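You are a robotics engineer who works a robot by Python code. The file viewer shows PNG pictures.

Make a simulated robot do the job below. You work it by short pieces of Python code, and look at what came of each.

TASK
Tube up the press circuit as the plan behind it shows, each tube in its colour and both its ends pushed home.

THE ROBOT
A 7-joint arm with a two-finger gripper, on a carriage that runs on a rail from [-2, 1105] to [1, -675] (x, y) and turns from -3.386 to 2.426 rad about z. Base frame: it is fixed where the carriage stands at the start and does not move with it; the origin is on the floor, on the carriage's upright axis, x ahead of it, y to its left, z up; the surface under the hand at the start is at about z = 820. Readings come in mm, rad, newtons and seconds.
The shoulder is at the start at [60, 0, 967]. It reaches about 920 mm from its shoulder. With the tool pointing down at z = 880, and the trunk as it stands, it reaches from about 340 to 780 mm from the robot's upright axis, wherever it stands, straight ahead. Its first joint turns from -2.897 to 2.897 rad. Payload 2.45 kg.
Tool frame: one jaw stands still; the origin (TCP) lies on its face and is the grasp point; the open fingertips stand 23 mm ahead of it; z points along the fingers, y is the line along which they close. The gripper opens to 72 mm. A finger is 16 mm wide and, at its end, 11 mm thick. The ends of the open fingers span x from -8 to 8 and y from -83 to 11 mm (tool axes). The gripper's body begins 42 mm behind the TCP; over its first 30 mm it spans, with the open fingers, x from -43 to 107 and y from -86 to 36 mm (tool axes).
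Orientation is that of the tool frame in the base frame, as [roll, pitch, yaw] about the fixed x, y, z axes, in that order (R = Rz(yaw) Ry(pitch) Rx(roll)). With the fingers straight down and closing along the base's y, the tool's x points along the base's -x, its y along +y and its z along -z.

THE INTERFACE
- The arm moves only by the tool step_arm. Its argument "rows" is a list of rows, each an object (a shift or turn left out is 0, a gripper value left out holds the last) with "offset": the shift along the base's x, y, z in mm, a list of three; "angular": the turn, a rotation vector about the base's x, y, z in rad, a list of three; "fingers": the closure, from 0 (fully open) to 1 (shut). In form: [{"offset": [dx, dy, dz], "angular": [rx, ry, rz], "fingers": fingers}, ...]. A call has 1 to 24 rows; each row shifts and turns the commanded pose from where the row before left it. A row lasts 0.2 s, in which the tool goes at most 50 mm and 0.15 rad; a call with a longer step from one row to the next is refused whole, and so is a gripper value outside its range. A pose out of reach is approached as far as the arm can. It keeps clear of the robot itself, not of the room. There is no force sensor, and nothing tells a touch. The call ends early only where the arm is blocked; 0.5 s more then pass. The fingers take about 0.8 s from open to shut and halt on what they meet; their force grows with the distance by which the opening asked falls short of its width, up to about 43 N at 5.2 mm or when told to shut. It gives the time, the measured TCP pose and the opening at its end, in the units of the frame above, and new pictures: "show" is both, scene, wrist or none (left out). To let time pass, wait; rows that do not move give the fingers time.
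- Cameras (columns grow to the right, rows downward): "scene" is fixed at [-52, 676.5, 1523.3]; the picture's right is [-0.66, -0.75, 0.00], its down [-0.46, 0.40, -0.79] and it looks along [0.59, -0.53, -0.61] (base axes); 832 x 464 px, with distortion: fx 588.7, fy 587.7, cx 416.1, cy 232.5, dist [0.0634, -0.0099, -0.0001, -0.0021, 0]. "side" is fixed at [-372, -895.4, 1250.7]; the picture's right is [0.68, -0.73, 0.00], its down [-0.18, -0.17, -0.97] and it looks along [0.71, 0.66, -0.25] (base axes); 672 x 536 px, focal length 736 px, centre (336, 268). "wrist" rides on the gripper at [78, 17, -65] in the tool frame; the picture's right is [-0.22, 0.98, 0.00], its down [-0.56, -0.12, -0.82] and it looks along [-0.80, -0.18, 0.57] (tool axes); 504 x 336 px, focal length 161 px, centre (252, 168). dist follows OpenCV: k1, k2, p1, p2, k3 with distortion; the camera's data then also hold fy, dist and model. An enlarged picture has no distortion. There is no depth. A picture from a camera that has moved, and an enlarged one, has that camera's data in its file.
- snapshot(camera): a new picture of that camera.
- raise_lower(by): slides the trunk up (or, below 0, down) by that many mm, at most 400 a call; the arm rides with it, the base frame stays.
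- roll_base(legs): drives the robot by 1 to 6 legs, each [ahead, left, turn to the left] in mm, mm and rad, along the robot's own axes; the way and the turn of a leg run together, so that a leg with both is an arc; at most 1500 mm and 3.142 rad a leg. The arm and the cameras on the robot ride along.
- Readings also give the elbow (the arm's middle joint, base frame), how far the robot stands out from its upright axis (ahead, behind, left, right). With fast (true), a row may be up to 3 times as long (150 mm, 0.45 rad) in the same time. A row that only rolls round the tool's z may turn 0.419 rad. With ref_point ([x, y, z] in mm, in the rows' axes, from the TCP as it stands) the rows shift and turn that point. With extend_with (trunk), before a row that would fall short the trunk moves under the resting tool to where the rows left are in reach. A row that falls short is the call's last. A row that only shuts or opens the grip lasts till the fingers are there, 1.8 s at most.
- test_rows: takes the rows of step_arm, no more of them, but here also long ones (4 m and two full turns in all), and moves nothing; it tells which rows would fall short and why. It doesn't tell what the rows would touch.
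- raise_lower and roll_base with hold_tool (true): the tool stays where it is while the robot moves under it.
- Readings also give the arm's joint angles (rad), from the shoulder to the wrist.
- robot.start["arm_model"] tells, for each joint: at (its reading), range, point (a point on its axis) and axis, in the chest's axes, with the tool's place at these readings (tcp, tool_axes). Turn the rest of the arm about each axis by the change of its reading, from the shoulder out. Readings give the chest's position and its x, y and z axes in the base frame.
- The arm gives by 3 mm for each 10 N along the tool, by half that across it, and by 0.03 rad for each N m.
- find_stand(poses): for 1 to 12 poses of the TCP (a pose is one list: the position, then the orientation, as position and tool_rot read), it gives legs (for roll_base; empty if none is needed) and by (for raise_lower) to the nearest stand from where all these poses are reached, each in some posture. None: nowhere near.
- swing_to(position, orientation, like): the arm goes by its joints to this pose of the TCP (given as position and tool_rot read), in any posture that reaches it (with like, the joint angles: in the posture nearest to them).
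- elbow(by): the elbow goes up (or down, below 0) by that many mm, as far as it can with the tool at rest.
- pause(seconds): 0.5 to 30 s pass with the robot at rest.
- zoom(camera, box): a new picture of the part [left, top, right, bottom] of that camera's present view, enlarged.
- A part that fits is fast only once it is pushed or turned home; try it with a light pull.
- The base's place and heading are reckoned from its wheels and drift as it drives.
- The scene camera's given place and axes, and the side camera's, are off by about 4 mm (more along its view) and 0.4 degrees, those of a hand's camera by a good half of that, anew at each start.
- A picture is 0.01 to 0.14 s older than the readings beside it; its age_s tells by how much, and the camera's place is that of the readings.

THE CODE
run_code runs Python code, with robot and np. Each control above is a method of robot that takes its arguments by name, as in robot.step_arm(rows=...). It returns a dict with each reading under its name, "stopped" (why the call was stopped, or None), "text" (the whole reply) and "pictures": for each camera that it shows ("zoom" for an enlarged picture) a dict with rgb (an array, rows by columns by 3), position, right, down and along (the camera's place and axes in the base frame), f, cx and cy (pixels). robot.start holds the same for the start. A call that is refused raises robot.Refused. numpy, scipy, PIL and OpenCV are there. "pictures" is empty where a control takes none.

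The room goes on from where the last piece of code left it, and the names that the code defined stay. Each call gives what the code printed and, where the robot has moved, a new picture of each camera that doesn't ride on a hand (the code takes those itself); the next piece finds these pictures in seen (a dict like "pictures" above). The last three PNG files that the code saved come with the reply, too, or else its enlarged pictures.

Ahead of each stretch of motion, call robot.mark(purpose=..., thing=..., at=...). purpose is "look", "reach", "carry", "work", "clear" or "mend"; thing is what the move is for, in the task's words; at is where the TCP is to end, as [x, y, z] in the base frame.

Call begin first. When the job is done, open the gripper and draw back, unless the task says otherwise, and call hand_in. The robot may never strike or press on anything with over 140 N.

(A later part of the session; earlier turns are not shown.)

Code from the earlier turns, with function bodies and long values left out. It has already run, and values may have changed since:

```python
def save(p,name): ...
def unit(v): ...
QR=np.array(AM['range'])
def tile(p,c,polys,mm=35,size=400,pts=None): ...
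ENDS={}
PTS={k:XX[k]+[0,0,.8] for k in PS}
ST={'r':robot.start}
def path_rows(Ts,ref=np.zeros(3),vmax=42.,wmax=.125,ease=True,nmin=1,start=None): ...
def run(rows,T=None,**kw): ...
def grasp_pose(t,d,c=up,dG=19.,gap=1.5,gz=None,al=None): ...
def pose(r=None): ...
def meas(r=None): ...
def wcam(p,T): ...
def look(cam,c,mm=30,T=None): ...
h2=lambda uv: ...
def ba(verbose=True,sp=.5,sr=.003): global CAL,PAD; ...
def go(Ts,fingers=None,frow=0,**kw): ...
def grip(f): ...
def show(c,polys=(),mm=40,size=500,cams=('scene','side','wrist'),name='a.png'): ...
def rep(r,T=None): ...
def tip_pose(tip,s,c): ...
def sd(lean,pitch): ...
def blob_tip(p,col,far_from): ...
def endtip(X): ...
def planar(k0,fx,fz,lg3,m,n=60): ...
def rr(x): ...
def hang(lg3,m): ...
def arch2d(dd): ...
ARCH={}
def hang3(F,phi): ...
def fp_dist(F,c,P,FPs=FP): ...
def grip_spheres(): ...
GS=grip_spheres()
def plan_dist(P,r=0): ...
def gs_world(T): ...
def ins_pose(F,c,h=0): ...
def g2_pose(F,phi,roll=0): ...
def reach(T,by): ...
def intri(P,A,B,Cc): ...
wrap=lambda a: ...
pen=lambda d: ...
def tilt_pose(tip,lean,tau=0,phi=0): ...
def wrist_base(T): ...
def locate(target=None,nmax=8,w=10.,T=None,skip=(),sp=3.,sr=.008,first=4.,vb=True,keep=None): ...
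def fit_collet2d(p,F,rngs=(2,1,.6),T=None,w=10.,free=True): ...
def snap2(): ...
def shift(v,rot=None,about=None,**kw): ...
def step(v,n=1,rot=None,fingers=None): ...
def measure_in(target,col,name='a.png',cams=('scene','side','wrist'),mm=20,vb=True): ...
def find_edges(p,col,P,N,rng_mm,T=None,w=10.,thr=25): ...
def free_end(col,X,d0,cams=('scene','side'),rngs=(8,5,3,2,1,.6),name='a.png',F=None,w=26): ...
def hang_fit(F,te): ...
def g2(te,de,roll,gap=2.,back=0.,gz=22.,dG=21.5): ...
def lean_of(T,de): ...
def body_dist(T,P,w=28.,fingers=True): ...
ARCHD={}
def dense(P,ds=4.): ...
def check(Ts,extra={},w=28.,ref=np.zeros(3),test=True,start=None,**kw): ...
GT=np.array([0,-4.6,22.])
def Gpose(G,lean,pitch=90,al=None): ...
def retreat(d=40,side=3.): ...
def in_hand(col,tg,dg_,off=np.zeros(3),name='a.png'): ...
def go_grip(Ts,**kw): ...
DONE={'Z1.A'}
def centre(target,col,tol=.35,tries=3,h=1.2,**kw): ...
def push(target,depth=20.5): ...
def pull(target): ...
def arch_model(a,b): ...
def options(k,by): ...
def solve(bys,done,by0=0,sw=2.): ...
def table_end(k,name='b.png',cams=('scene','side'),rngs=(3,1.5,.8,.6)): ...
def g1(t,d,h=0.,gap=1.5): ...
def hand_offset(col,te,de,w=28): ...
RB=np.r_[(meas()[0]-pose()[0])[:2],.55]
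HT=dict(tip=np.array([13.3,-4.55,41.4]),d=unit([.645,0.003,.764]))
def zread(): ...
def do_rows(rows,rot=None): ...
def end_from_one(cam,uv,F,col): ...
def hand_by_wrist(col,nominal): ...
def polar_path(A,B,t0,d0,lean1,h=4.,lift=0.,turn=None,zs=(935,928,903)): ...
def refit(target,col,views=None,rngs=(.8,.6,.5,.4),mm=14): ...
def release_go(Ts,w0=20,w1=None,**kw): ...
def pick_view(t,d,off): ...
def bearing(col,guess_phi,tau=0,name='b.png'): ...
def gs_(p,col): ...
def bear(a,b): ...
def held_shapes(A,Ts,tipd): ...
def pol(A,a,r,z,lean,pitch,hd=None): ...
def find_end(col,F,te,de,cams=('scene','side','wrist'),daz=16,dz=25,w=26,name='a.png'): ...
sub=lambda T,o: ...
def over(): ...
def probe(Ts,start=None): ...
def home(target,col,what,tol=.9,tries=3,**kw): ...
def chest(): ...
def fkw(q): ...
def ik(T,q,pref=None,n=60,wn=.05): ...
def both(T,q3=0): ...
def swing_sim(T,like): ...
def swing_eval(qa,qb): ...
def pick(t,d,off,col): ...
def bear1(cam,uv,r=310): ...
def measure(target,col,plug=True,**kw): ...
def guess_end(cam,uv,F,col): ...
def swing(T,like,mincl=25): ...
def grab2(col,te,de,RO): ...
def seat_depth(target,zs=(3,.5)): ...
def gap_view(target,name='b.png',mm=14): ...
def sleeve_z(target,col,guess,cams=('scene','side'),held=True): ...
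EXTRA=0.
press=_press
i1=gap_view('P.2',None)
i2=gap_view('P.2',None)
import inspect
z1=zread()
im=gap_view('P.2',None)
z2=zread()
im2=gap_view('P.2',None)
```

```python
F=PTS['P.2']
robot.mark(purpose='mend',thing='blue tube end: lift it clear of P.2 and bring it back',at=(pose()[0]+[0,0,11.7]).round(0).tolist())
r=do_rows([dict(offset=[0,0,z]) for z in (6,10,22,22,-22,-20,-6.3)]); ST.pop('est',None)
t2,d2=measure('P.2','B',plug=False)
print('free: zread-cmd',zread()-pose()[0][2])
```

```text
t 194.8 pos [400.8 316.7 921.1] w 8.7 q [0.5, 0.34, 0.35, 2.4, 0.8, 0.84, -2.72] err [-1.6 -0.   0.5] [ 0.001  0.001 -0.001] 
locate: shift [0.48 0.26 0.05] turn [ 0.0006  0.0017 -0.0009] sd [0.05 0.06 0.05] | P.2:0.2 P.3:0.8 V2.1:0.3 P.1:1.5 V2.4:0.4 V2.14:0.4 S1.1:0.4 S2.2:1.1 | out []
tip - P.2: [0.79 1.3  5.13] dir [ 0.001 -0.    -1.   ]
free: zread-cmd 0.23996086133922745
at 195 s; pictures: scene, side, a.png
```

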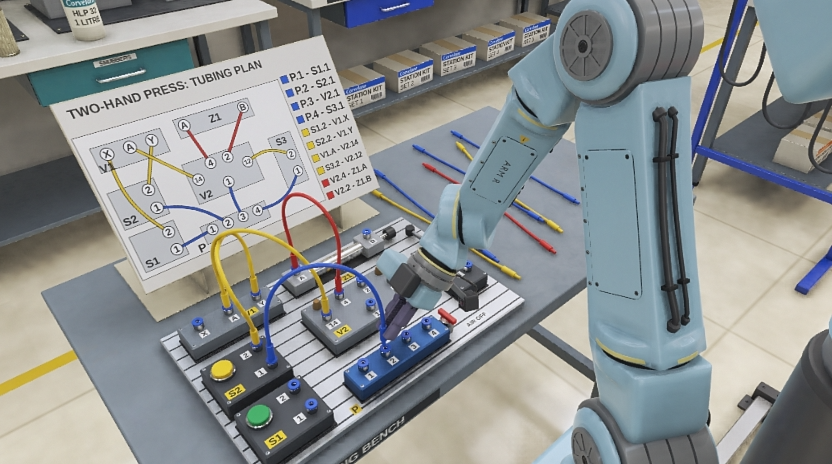

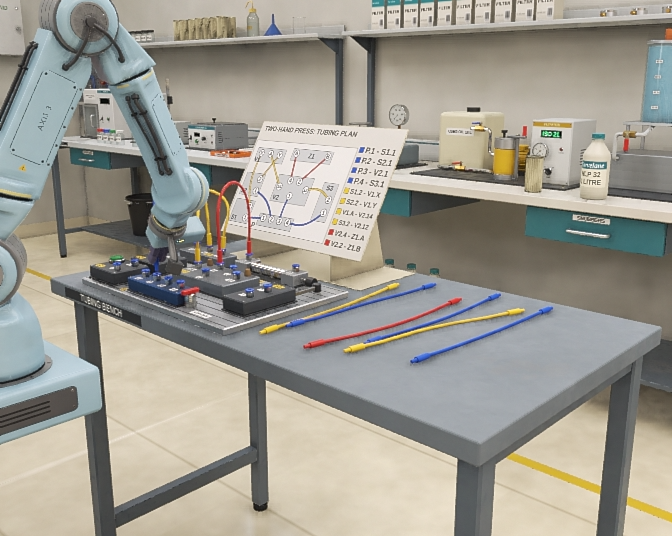

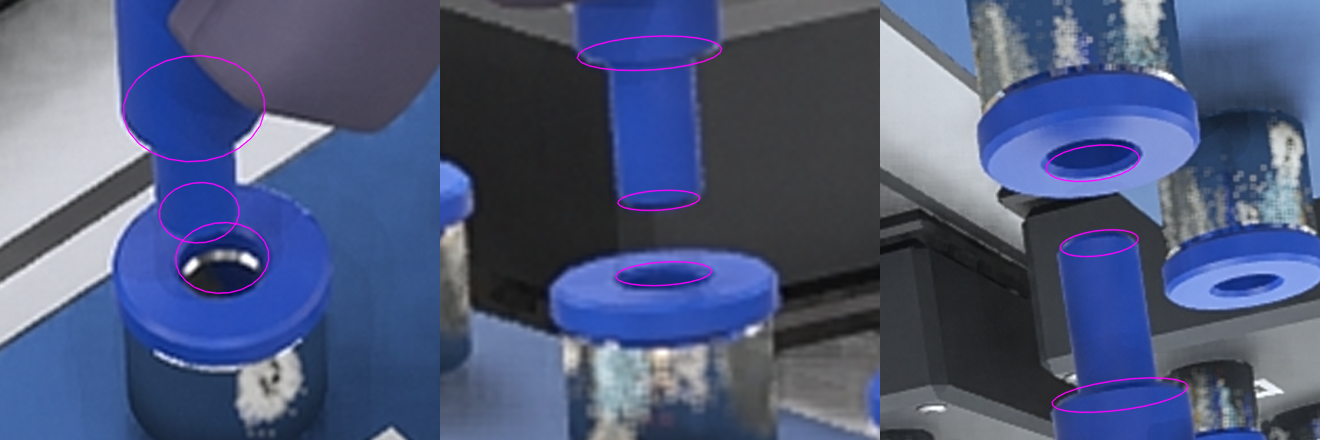

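```python
PULL=11.8
def press(target,what,zref):
    r=do_rows([dict(offset=[0,0,-(16+EXTRA)*f]) for f in(.4,.35,.25)]+[dict()]); z1=zread(); got=zref-z1; print('depth by readings %.1f, push lag %.1f'%(got,z1-pose()[0][2]-ST['base'])); im=gap_view(target)
    if r['stopped'] or got<9.3: print('NOT HOME'); return False
    robot.mark(purpose='work',thing='light pull on %s in %s'%(what,target),at=meas()[0].round(0).tolist())
    up_=z1-pose()[0][2]-ST['base']+LAG+.5
    do_rows([dict(offset=[0,0,round(up_*.62,2)]),dict(offset=[0,0,round(up_*.38,2)])]); z2=zread(); im2=gap_view(target,None); save(np.vstack([im,im2]) if im.shape==im2.shape else im2,'b.png')
    held=z2-z1<1.5; print('under the pull: rose %.1f, lag %.1f'%(z2-z1,pose()[0][2]+ST['base']-z2),'HOLDS' if held else 'FREE?'); ST['z1']=z1
    if held: DONE.add(target)
    return held
src=inspect.getsource(home).replace("z0=zread(); lat","z0=zread(); ST['base']=z0-pose()[0][2]; print('base %.2f'%ST['base']); lat")
exec(src)
LAG=3.7
ok=home('P.2','B','the blue tube end',plug=False); print(ok)
```

```text
t 195.5 pos [402.1 317.2 916.9] w 8.7 q [0.51, 0.35, 0.35, 2.41, 0.81, 0.84, -2.74] err [0.2 1.4 0.1] [ 0.001  0.001 -0.001] 
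locate: shift [0.09 0.29 0.14] turn [-0.0002  0.0011 -0.0007] sd [0.05 0.06 0.05] | P.2:0.2 P.3:0.5 V2.1:0.2 P.1:1.2 V2.14:0.4 S1.1:0.7 | out ['V2.4', 'S2.2']
tip - P.2: [-0.13  0.38  1.38] dir [ 0.001 -0.001 -1.   ]
base 0.22
t 196.2 pos [401.7 315.7 913.3] w 8.7 q [0.51, 0.36, 0.35, 2.41, 0.82, 0.83, -2.75] err [-0.2  0.1  2.4] [ 0.005 -0.001 -0.003] 
seated: by readings 1.8, by picture 2.8 (n 29, side 0.17)
t 197.1 pos [400.  315.  903.6] w 8.7 q [0.52, 0.4, 0.36, 2.42, 0.86, 0.81, -2.81] err [-1.9 -0.6  8.7] [ 0.022 -0.007  0.   ] 
depth by readings 11.1, push lag 9.4
t 197.7 pos [400.9 315.4 904.2] w 8.7 q [0.51, 0.38, 0.35, 2.42, 0.84, 0.8, -2.76] err [-1.  -0.2 -4.3] [-0.001  0.006  0.003] 
under the pull: rose 0.1, lag 4.0 HOLDS
True
at 198 s; pictures: scene, side, a.png, b.png
```

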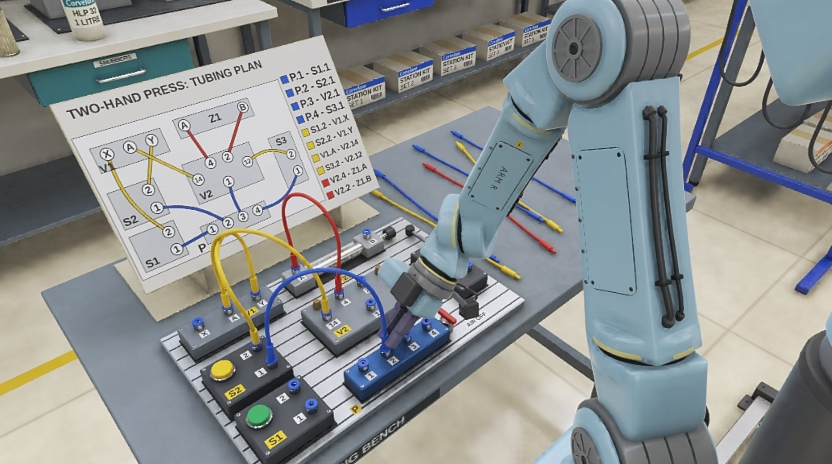

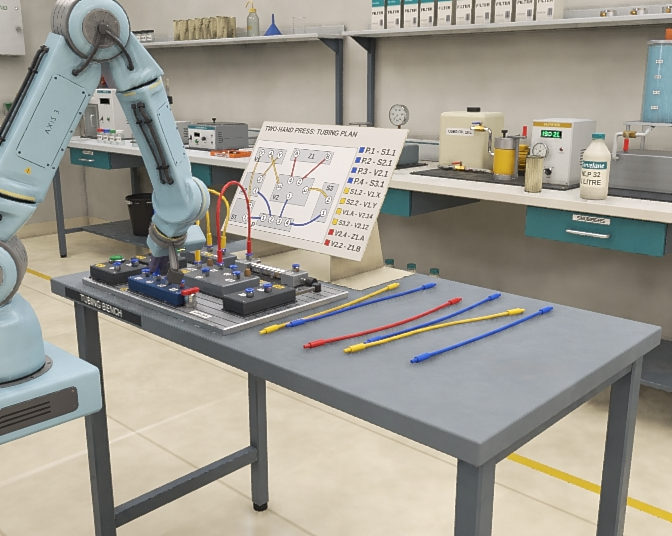

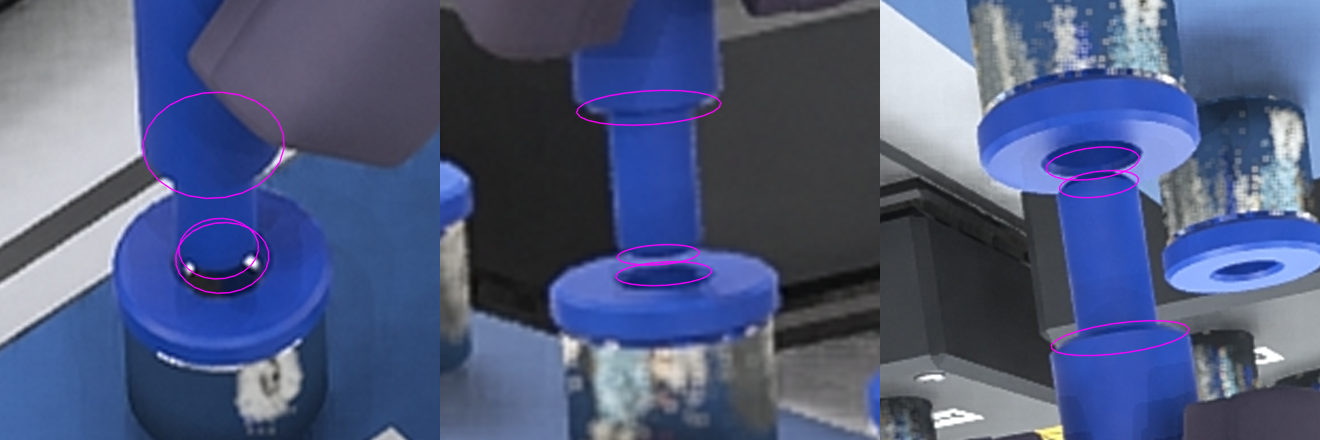

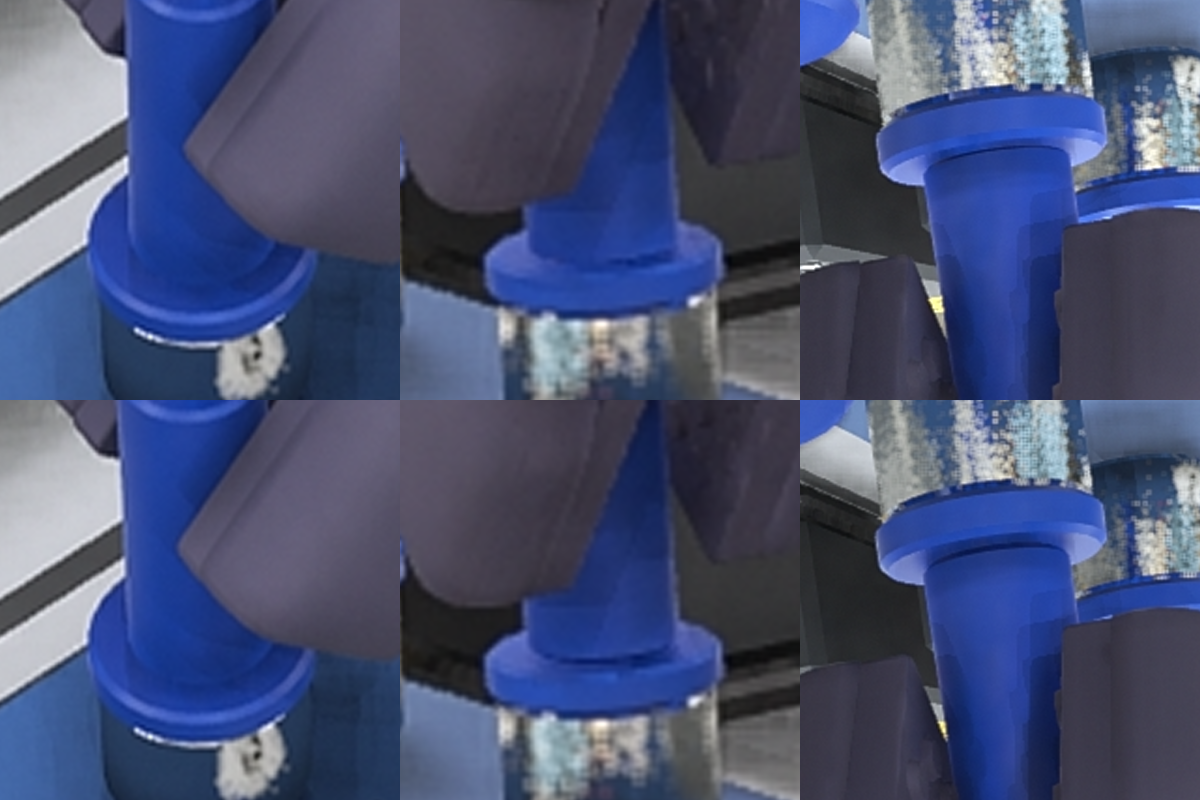

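```python
ARCHD['b2']=ARCH['b2']; ALLP=np.vstack([dense(v,8) for v in ARCHD.values()])
print(ST.keys(), DONE, ARCH.keys())
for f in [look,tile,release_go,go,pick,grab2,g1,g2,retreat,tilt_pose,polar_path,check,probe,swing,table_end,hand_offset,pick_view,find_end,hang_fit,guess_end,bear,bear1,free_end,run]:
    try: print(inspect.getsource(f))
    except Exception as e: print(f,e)
```

```text
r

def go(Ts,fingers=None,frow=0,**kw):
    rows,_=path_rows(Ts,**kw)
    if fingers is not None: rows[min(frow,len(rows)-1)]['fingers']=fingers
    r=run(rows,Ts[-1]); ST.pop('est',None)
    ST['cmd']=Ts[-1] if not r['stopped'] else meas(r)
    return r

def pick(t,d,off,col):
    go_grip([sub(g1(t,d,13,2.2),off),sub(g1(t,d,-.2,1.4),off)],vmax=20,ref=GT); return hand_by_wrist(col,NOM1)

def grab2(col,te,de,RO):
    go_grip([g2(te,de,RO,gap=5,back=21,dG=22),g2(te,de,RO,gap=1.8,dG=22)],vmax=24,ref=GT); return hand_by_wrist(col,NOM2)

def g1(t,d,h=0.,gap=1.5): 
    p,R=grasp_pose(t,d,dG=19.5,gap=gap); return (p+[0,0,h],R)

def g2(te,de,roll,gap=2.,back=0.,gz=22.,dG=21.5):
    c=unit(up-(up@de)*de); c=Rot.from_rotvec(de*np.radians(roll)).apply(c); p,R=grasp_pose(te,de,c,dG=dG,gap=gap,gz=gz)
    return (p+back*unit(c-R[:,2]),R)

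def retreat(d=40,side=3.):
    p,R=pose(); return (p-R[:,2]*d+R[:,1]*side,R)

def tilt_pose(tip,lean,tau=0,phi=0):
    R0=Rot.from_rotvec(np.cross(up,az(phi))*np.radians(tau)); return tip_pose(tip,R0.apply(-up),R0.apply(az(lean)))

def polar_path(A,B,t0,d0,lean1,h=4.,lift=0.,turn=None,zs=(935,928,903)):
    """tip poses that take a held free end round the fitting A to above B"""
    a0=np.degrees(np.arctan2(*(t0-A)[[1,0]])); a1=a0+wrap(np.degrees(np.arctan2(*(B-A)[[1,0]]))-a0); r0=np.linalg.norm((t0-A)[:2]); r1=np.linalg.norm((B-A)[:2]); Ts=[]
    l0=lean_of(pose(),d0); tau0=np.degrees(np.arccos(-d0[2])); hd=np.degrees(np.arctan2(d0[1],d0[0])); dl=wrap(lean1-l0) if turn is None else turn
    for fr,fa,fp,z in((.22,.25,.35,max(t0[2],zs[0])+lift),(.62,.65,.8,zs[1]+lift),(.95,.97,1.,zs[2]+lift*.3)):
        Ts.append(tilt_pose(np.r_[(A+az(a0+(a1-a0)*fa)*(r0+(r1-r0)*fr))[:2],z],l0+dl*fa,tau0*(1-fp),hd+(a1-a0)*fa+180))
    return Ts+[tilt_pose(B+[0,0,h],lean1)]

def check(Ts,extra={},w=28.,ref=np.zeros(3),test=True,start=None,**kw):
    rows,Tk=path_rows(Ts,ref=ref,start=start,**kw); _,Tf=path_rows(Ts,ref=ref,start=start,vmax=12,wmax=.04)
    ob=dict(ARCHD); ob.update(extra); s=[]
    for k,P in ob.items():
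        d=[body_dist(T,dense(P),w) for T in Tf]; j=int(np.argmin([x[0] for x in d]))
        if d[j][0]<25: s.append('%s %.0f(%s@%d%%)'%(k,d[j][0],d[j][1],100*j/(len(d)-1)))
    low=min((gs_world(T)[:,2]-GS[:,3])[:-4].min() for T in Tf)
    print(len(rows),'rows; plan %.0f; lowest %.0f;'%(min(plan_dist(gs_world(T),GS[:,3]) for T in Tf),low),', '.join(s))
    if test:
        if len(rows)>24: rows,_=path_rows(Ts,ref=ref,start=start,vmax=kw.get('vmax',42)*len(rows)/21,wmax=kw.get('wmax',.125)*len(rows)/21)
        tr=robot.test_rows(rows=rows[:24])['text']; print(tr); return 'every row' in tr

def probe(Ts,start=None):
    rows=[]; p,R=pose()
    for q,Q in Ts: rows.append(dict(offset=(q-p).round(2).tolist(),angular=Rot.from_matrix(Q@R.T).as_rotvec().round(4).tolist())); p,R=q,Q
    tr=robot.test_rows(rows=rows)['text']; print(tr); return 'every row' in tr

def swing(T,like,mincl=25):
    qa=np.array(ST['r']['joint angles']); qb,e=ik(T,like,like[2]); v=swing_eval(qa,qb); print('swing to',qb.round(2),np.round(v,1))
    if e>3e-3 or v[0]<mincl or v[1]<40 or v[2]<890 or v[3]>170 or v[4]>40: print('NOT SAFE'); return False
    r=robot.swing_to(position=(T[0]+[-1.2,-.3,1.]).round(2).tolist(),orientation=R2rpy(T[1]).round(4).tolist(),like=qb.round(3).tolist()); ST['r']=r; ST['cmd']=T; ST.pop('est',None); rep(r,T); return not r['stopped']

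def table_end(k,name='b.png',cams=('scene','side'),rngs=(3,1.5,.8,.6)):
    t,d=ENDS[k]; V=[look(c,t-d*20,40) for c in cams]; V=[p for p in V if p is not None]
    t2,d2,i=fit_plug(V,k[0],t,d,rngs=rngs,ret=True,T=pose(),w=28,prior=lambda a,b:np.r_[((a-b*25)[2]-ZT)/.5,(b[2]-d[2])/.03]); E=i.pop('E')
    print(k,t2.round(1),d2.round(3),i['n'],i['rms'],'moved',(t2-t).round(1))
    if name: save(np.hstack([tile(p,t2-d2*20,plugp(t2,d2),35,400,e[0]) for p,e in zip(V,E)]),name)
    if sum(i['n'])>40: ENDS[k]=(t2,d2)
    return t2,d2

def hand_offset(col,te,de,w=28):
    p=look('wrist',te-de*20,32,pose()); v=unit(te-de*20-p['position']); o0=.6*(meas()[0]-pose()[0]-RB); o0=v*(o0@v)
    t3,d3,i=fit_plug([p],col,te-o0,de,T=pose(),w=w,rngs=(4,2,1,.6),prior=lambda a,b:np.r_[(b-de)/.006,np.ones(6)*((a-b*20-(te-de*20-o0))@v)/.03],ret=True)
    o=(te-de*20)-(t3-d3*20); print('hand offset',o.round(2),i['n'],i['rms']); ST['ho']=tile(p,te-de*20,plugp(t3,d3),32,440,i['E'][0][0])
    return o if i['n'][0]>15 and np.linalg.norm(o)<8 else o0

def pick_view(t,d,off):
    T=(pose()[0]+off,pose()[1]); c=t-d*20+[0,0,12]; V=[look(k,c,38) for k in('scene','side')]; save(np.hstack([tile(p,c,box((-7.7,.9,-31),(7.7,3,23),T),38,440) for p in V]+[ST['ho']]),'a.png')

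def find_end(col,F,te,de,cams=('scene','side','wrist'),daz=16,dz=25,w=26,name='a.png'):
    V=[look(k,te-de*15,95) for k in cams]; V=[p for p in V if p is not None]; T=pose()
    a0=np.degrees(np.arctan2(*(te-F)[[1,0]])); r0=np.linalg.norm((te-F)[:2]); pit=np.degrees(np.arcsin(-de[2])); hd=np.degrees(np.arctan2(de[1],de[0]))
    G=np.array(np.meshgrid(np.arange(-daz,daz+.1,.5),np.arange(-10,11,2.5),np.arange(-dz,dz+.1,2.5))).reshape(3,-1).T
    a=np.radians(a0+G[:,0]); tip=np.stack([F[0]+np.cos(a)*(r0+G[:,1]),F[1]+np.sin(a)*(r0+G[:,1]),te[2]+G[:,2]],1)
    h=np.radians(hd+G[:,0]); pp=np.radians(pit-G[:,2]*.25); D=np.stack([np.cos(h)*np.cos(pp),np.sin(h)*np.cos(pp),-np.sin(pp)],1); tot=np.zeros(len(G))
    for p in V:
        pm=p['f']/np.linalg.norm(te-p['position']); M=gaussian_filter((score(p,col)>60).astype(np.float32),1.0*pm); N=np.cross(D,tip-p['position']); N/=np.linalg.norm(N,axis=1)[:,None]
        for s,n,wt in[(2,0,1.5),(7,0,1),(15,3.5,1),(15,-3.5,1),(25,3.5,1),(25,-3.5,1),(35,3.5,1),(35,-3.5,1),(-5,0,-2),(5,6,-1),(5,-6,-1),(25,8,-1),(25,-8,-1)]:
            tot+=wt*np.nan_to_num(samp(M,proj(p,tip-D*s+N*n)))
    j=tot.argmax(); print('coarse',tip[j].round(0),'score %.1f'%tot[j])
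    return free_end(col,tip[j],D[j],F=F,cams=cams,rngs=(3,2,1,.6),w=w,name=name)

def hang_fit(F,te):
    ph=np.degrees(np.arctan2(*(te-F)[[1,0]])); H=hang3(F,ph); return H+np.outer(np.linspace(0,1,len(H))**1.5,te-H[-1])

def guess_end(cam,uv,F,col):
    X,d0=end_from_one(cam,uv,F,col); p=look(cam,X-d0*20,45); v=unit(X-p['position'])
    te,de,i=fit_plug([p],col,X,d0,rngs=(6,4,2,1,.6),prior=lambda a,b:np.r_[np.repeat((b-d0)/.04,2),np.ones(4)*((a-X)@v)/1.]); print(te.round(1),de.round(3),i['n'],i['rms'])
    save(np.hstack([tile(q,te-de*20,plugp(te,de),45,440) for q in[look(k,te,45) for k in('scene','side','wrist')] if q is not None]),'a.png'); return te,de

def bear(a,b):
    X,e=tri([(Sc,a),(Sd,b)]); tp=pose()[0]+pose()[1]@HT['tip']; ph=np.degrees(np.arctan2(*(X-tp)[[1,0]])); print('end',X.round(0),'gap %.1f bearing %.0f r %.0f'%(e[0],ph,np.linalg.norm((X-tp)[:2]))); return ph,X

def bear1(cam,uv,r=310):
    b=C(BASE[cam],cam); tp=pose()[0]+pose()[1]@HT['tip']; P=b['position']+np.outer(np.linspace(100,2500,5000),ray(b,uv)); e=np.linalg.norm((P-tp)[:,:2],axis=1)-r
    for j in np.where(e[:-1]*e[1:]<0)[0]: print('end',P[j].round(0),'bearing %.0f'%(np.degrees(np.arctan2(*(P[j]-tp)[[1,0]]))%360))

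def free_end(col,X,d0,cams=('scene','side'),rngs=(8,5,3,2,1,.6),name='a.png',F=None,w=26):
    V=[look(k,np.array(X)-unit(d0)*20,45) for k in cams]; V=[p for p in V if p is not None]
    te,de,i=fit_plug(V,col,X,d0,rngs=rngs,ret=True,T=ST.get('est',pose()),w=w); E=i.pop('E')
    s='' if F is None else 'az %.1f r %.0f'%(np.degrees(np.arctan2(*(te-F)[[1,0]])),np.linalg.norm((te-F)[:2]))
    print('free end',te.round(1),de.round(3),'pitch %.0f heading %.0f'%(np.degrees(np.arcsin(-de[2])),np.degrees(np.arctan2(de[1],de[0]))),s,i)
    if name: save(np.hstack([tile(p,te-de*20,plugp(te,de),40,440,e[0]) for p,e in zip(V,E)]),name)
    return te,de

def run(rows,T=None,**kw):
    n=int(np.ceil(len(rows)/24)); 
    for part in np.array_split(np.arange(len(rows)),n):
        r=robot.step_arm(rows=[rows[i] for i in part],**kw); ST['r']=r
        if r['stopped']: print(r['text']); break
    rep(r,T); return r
at 198 s; pictures: none, as the robot has not moved
```

```python
print(ST.keys(), DONE, ARCH.keys())
names_=['V2.4','Z1.A','S2.2','V1.Y','V1.A','V2.14','S2.1','P.2']
rowsim=[]
for cam in('scene','side','wrist'):
    L_=[]
    for n_ in names_:
        p=look(cam,PTS[n_]+[0,0,3],14,pose()) if cam=='wrist' else look(cam,PTS[n_]+[0,0,3],14)
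        L_.append(tile(p,PTS[n_]+[0,0,2],[],11,220) if p is not None else np.zeros((220,220,3),np.uint8))
    rowsim.append(np.hstack(L_))
save(np.vstack(rowsim),'a.png')
```

```text
dict_keys(['r', 'cmd', 'loc', 'tip', 'V', 'off', 'offR', 'ho', 'depth', 'sv', 'zref', 'est', 'base', 'z1']) {'Z1.A', 'P.2', 'V2.14', 'V1.Y', 'S2.1', 'S2.2', 'V2.4', 'V1.A'} dict_keys(['b1', 'b2', 'b3', 'b4', 'y1', 'y2', 'y3', 'y4', 'r1', 'r2'])
at 198 s; pictures: a.png
```

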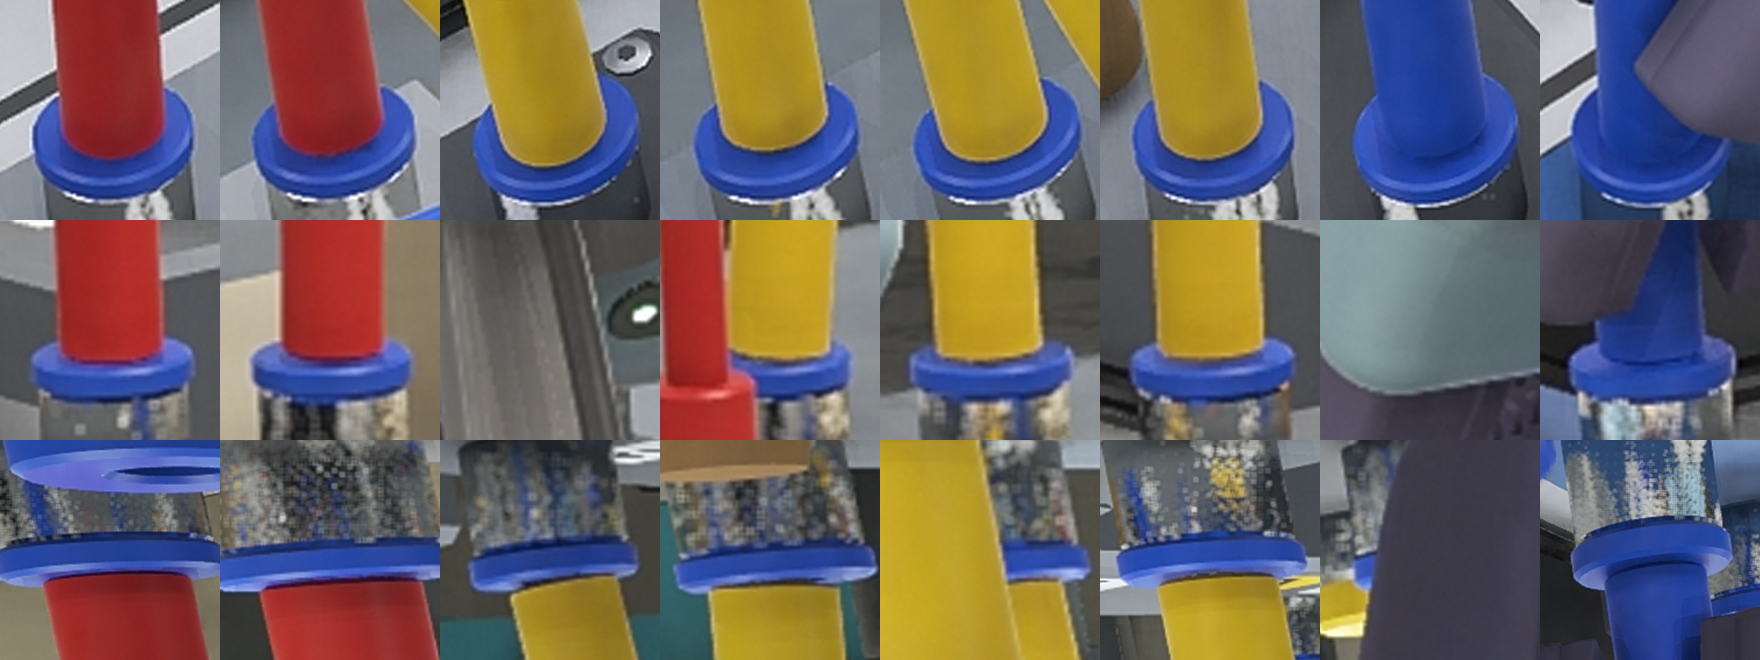

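```python
L_=[]
for n_ in ['S2.2','V1.Y','V2.14','V2.4','Z1.A','V1.A','S2.1','P.2']:
    p=look('wrist',PTS[n_]+[0,0,3],14,pose()); v=PTS[n_]-p['position']; print(n_,np.linalg.norm(v).round(0),'elev %.1f'%np.degrees(np.arcsin(-unit(v)[2])),'px/mm %.1f'%(p['f']/(v@p['along'])))
    L_.append(tile(p,PTS[n_]+[0,0,0],[],11,420)[::-1,::-1])
save(np.vstack([np.hstack(L_[:4]),np.hstack(L_[4:])]),'a.png')
```

```text
S2.2 297.0 elev 5.5 px/mm 3.5
V1.Y 328.0 elev 5.0 px/mm 3.7
V2.14 205.0 elev 8.0 px/mm 5.7
V2.4 203.0 elev 8.1 px/mm 7.0
Z1.A 299.0 elev 5.5 px/mm 5.2
V1.A 358.0 elev 4.6 px/mm 3.2
S2.1 275.0 elev 6.0 px/mm 3.6
P.2 119.0 elev 13.9 px/mm 8.6
at 198 s; pictures: a.png
```

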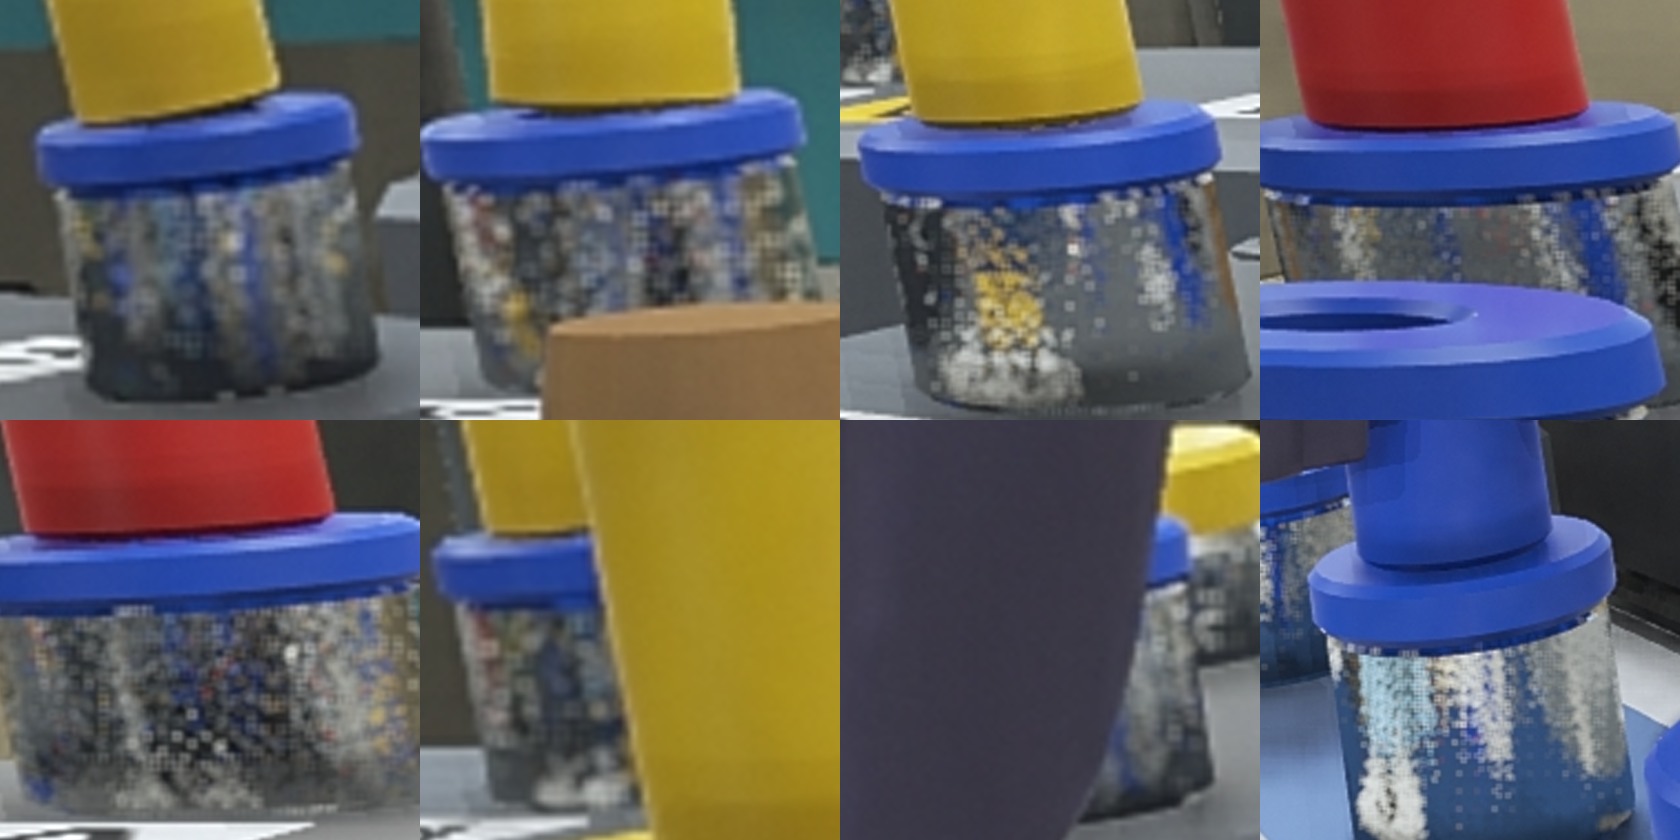

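```python
import linecache
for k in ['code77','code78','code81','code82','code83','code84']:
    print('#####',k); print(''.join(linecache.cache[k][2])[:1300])
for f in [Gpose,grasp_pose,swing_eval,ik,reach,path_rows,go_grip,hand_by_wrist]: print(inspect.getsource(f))
best=solve([0,280],['r1','y2','y3','b2'],by0=280)
for key,(c,pl) in sorted(best.items(),key=lambda x:x[1][0]):
    print(round(c,1)); [print('  ',p) for p in pl]
print({k:(v[0].round(0),v[1].round(2)) for k,v in ENDS.items()})
```

```text
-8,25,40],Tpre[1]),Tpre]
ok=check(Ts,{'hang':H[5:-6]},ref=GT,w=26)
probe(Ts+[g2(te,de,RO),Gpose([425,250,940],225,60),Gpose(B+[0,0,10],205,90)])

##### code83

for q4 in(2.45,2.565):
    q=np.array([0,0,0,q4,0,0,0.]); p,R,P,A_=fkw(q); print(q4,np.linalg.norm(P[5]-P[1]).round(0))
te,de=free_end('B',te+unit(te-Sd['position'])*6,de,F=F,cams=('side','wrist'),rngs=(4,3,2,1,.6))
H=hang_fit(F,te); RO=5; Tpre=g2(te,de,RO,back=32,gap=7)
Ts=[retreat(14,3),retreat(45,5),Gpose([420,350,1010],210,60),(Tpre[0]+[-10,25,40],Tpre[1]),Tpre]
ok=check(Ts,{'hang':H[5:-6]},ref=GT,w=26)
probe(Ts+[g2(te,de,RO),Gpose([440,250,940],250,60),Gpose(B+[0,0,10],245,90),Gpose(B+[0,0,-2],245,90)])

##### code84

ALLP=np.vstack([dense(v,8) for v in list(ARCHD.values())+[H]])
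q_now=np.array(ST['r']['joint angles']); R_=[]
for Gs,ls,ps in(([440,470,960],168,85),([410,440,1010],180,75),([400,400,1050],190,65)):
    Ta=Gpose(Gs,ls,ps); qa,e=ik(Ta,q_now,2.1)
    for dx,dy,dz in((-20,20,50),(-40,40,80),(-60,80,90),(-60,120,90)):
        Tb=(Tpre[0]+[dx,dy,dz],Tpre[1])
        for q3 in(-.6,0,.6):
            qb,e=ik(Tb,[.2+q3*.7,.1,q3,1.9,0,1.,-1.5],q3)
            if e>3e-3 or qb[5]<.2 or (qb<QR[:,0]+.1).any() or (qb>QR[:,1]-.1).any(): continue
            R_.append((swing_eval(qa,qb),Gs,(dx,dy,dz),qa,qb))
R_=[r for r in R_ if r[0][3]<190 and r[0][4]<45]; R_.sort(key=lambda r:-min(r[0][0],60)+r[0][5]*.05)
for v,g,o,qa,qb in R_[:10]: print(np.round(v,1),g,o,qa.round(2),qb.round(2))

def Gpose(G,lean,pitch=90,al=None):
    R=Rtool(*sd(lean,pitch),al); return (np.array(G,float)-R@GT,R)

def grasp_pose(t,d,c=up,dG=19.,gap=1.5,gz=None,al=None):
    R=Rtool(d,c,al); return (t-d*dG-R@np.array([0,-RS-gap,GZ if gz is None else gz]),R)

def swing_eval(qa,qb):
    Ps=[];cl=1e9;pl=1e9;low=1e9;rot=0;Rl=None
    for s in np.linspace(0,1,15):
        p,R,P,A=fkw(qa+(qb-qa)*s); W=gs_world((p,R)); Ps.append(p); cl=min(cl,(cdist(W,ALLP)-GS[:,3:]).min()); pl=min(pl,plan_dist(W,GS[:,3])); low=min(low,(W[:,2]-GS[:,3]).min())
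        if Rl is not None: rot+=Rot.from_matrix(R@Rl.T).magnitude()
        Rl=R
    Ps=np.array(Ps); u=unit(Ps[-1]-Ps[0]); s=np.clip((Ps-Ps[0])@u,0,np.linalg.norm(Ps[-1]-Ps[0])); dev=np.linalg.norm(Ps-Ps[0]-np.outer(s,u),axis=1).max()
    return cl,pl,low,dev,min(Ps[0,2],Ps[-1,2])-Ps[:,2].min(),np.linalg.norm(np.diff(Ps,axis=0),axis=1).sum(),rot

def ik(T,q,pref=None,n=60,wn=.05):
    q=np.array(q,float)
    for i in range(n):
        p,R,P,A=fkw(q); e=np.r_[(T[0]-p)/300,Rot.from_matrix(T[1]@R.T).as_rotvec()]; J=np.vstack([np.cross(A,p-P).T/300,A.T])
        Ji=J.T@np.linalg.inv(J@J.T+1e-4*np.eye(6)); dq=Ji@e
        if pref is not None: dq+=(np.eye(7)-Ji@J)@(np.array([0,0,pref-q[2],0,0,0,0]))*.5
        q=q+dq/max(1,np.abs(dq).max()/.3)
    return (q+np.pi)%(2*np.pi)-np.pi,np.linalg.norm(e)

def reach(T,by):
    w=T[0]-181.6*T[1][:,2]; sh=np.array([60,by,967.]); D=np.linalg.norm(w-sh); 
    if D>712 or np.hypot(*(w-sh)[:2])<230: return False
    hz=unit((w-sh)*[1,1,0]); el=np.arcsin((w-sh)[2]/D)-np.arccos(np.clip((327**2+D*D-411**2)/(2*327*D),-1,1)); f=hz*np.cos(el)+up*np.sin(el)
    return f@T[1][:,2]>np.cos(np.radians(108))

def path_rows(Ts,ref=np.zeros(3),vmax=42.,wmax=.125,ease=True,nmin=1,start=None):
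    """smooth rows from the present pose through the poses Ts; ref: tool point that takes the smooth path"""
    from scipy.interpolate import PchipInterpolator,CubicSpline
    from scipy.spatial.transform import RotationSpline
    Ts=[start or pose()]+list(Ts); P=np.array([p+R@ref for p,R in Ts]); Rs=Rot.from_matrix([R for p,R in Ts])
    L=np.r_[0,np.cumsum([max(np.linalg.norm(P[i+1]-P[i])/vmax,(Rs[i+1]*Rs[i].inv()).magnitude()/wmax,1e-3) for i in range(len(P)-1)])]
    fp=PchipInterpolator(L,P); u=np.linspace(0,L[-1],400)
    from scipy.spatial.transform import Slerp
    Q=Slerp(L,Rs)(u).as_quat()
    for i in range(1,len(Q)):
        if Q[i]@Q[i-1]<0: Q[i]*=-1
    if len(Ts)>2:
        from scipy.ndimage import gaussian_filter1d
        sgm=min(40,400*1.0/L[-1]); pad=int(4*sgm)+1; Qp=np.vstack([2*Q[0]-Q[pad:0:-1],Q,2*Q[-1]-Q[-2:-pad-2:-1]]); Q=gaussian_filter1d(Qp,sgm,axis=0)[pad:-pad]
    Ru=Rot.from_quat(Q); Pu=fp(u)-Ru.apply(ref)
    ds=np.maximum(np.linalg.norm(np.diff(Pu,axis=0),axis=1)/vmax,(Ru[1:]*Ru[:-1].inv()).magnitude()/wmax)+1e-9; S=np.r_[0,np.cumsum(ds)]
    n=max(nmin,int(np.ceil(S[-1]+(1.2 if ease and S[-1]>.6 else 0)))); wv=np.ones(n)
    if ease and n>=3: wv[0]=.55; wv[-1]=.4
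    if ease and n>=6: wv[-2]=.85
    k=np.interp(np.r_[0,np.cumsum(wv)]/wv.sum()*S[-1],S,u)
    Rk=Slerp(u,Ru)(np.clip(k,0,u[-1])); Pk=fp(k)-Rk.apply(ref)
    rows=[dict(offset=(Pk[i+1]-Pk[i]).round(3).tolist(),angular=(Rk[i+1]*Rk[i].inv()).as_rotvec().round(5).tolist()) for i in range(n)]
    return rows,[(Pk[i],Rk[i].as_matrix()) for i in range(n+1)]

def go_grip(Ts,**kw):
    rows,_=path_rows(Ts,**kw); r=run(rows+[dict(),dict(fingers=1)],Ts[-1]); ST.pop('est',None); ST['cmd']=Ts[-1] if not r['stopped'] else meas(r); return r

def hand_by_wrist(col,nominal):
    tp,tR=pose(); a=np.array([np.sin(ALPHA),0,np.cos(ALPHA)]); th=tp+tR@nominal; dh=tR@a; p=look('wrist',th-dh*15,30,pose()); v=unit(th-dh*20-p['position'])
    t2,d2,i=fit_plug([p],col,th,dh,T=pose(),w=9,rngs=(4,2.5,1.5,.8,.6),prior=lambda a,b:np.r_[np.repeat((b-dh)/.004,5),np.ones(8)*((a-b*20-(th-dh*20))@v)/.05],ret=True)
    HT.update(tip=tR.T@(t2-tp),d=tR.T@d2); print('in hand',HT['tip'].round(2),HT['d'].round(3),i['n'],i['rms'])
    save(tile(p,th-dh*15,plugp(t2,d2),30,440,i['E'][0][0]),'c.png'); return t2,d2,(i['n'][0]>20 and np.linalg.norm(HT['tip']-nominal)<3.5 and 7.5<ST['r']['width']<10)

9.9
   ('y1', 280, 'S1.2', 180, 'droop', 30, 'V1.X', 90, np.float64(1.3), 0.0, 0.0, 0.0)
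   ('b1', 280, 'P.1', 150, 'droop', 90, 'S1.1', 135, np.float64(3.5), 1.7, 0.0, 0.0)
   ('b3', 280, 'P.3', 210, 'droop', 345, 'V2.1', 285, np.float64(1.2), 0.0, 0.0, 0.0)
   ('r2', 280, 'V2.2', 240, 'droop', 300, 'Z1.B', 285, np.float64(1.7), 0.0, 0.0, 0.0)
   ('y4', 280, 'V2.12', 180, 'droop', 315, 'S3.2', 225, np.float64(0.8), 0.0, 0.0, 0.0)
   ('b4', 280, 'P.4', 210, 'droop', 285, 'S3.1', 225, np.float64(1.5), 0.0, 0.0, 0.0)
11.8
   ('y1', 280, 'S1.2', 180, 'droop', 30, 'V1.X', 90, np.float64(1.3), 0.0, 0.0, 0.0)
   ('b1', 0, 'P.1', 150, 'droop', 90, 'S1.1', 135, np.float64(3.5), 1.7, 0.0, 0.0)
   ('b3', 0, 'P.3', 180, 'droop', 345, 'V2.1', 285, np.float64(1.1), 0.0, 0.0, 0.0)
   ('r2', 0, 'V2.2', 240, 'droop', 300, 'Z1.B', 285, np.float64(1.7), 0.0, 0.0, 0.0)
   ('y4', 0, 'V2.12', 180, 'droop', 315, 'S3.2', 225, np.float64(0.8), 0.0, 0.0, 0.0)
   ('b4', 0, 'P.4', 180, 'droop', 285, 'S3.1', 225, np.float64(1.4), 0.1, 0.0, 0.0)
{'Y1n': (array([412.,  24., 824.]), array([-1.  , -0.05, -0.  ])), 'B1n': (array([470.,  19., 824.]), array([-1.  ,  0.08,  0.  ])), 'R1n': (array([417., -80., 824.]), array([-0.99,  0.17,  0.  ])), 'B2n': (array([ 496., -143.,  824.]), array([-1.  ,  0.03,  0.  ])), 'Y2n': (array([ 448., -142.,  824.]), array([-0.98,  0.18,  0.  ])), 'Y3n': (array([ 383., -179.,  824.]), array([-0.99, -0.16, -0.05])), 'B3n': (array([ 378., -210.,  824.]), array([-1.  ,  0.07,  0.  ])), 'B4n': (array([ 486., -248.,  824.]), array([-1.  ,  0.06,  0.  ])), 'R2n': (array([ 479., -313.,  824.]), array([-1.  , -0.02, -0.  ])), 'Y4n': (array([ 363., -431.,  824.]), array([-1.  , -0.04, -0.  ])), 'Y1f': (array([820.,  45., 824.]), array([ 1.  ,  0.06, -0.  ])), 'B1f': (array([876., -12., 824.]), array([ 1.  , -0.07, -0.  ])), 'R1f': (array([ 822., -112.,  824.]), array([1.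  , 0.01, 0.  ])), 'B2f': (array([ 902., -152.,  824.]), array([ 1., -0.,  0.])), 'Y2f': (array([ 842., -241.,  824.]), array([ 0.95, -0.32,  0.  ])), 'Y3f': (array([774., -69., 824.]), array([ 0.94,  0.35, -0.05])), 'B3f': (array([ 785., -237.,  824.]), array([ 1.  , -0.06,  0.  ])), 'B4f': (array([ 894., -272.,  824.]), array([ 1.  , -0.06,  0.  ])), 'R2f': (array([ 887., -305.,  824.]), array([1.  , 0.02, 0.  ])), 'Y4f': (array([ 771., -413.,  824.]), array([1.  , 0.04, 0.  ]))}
at 198 s; pictures: none, as the robot has not moved
```

```python
def press(target,what,zref):
    r=do_rows([dict(offset=[0,0,-(16+EXTRA)*f]) for f in(.4,.35,.25)]+[dict()]); z1=zread(); got=zref-z1; print('depth by readings %.1f, push lag %.1f'%(got,z1-pose()[0][2]-ST['base'])); im=gap_view(target)
    if r['stopped'] or got<9.3: print('NOT HOME'); return False
    robot.mark(purpose='work',thing='light pull on %s in %s'%(what,target),at=meas()[0].round(0).tolist())
    do_rows([dict(offset=[0,0,8.8+EXTRA]),dict(offset=[0,0,5.])]); z2=zread(); im2=gap_view(target,None); save(np.vstack([im,im2]) if im.shape==im2.shape else im2,'b.png')
    held=z2-z1<1.7; print('under the pull: rose %.1f, lag %.1f'%(z2-z1,pose()[0][2]+ST['base']-z2),'HOLDS' if held else 'FREE?'); ST['z1']=z1
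    if held: DONE.add(target)
    return held
ST.pop('est',None)
t,d=table_end('Y1n')
Ts=[retreat(14,3),retreat(45,5),Gpose([408,190,945],228,70),g1(t,d,70,3),g1(t,d,25,2.5)]
ok=check(Ts,ref=GT,w=20); print(QR.T.round(2))
q=np.array(ST['r']['joint angles'])
for T in Ts+[g1(t,d,0,1.5)]:
    q,e=ik(T,q); print(q.round(2),round(e,4))
```

```text
Y1n [412.5  23.6 824.3] [-0.998 -0.055 -0.001] [63, 63] 0.16 moved [ 0. -0. -0.]
20 rows; plan 124; lowest 865; b2 2(fix@0%)
every row is in reach
[[-2.86 -1.47 -2.57  0.03 -2.86 -2.86 -3.  ]
 [ 2.86  2.06  2.57  2.57  2.86  2.86  3.  ]]
[ 0.53  0.34  0.34  2.41  0.78  0.85 -2.74] 0.0
[ 0.58  0.28  0.32  2.39  0.66  0.96 -2.72] 0.0
[ 0.49  0.13  0.1   2.33  0.36  0.74 -1.87] 0.0
[ 0.21  0.81 -0.3   1.54 -0.83  1.92 -1.11] 0.0
[ 0.22  0.89 -0.28  1.55 -0.76  1.81 -1.03] 0.0
[ 0.23  0.93 -0.27  1.55 -0.73  1.75 -0.99] 0.0
at 198 s; pictures: scene, side, b.png
```

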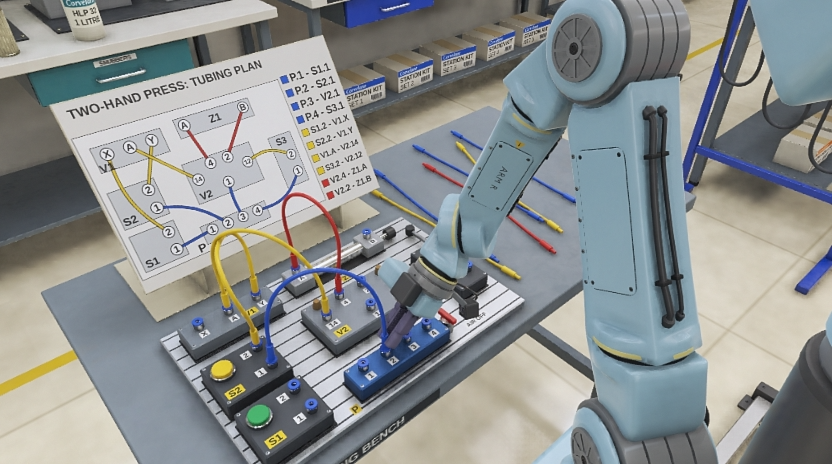

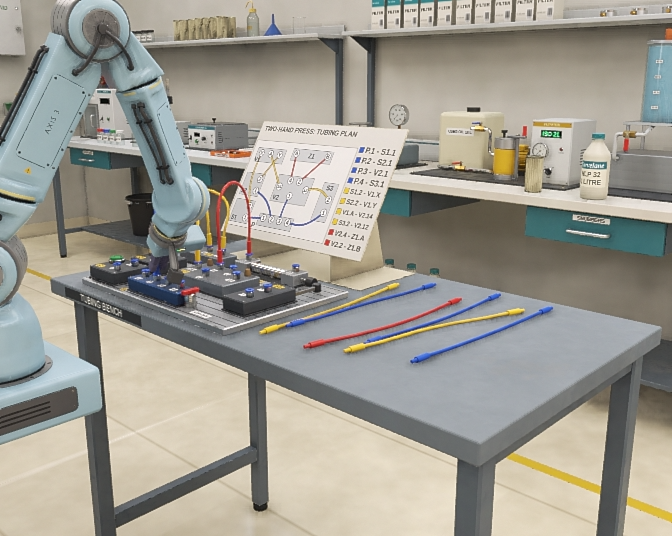

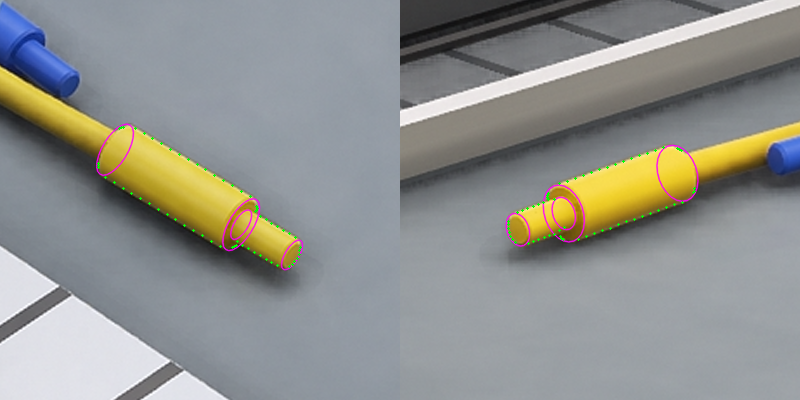

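```python
T=g1(t,d,-.2,1.4); print(T[0].round(1),T[1].round(2)); W=gs_world(T)
o=np.argsort(W[:,2]-GS[:,3])
for j in o[:40]: print(GS[j].round(0),W[j].round(0),'low %.0f ymax %.0f'%(W[j,2]-GS[j,3],W[j,1]+GS[j,3]))
V=[look(k,[480,60,850],110) for k in('scene','side')]
save(np.hstack([tile(p,[480,60,850],[],100,700) for p in V]),'a.png')
```

```text
[451.1  32.2 840.5] [[-0.64 -0.06 -0.76]
 [-0.04  1.   -0.04]
 [ 0.77 -0.   -0.64]]
[  0. -25.  15.  11.] [441.   7. 831.] low 820 ymax 18
[ 0.  6. 15. 11.] [439.  38. 831.] low 820 ymax 49
[  0. -25. -15.  11.] [464.   8. 850.] low 839 ymax 19
[  0.   6. -15.  11.] [462.  39. 850.] low 839 ymax 50
[-30.   6. -60.  16.] [516.  42. 856.] low 840 ymax 58
[-30.  -6. -60.  16.] [517.  30. 856.] low 840 ymax 46
[-30.   6. -72.  16.] [525.  42. 864.] low 848 ymax 58
[-30.  -6. -72.  16.] [526.  30. 864.] low 848 ymax 46
[-10. -72. -52.  14.] [501. -37. 866.] low 852 ymax -23
[-10. -45. -52.  14.] [500. -10. 866.] low 852 ymax 4
[-10.  20. -52.  14.] [496.  55. 866.] low 852 ymax 69
[-10. -15. -52.  14.] [498.  20. 866.] low 852 ymax 34
[-10. -45. -66.  14.] [511. -10. 875.] low 861 ymax 4
[-10. -72. -66.  14.] [512. -36. 875.] low 861 ymax -22
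[-10. -15. -66.  14.] [509.  20. 875.] low 861 ymax 34
[-10.  20. -66.  14.] [507.  55. 875.] low 861 ymax 69
[  0.   0. -95.  36.] [524.  36. 902.] low 866 ymax 72
[ 10.  20. -52.  14.] [483.  54. 882.] low 868 ymax 68
[ 10. -45. -52.  14.] [487. -11. 882.] low 868 ymax 3
[ 10. -72. -52.  14.] [488. -38. 882.] low 868 ymax -24
[ 10. -15. -52.  14.] [485.  19. 882.] low 868 ymax 33
[ 10. -15. -66.  14.] [496.  20. 891.] low 877 ymax 34
[ 10. -72. -66.  14.] [499. -37. 891.] low 877 ymax -23
[ 10. -45. -66.  14.] [498. -10. 891.] low 877 ymax 4
[ 10.  20. -66.  14.] [494.  55. 891.] low 877 ymax 69
[   0.    0. -120.   36.] [543.  37. 918.] low 882 ymax 73
[   0.    0. -145.   36.] [562.  38. 934.] low 898 ymax 74
[   0.    0. -181.   55.] [589.  40. 957.] low 902 ymax 95
[ 86.  19. -72.  22.] [450.  51. 953.] low 931 ymax 73
[ 60.  14. -85.  10.] [477.  48. 941.] low 931 ymax 58
at 198 s; pictures: a.png
```

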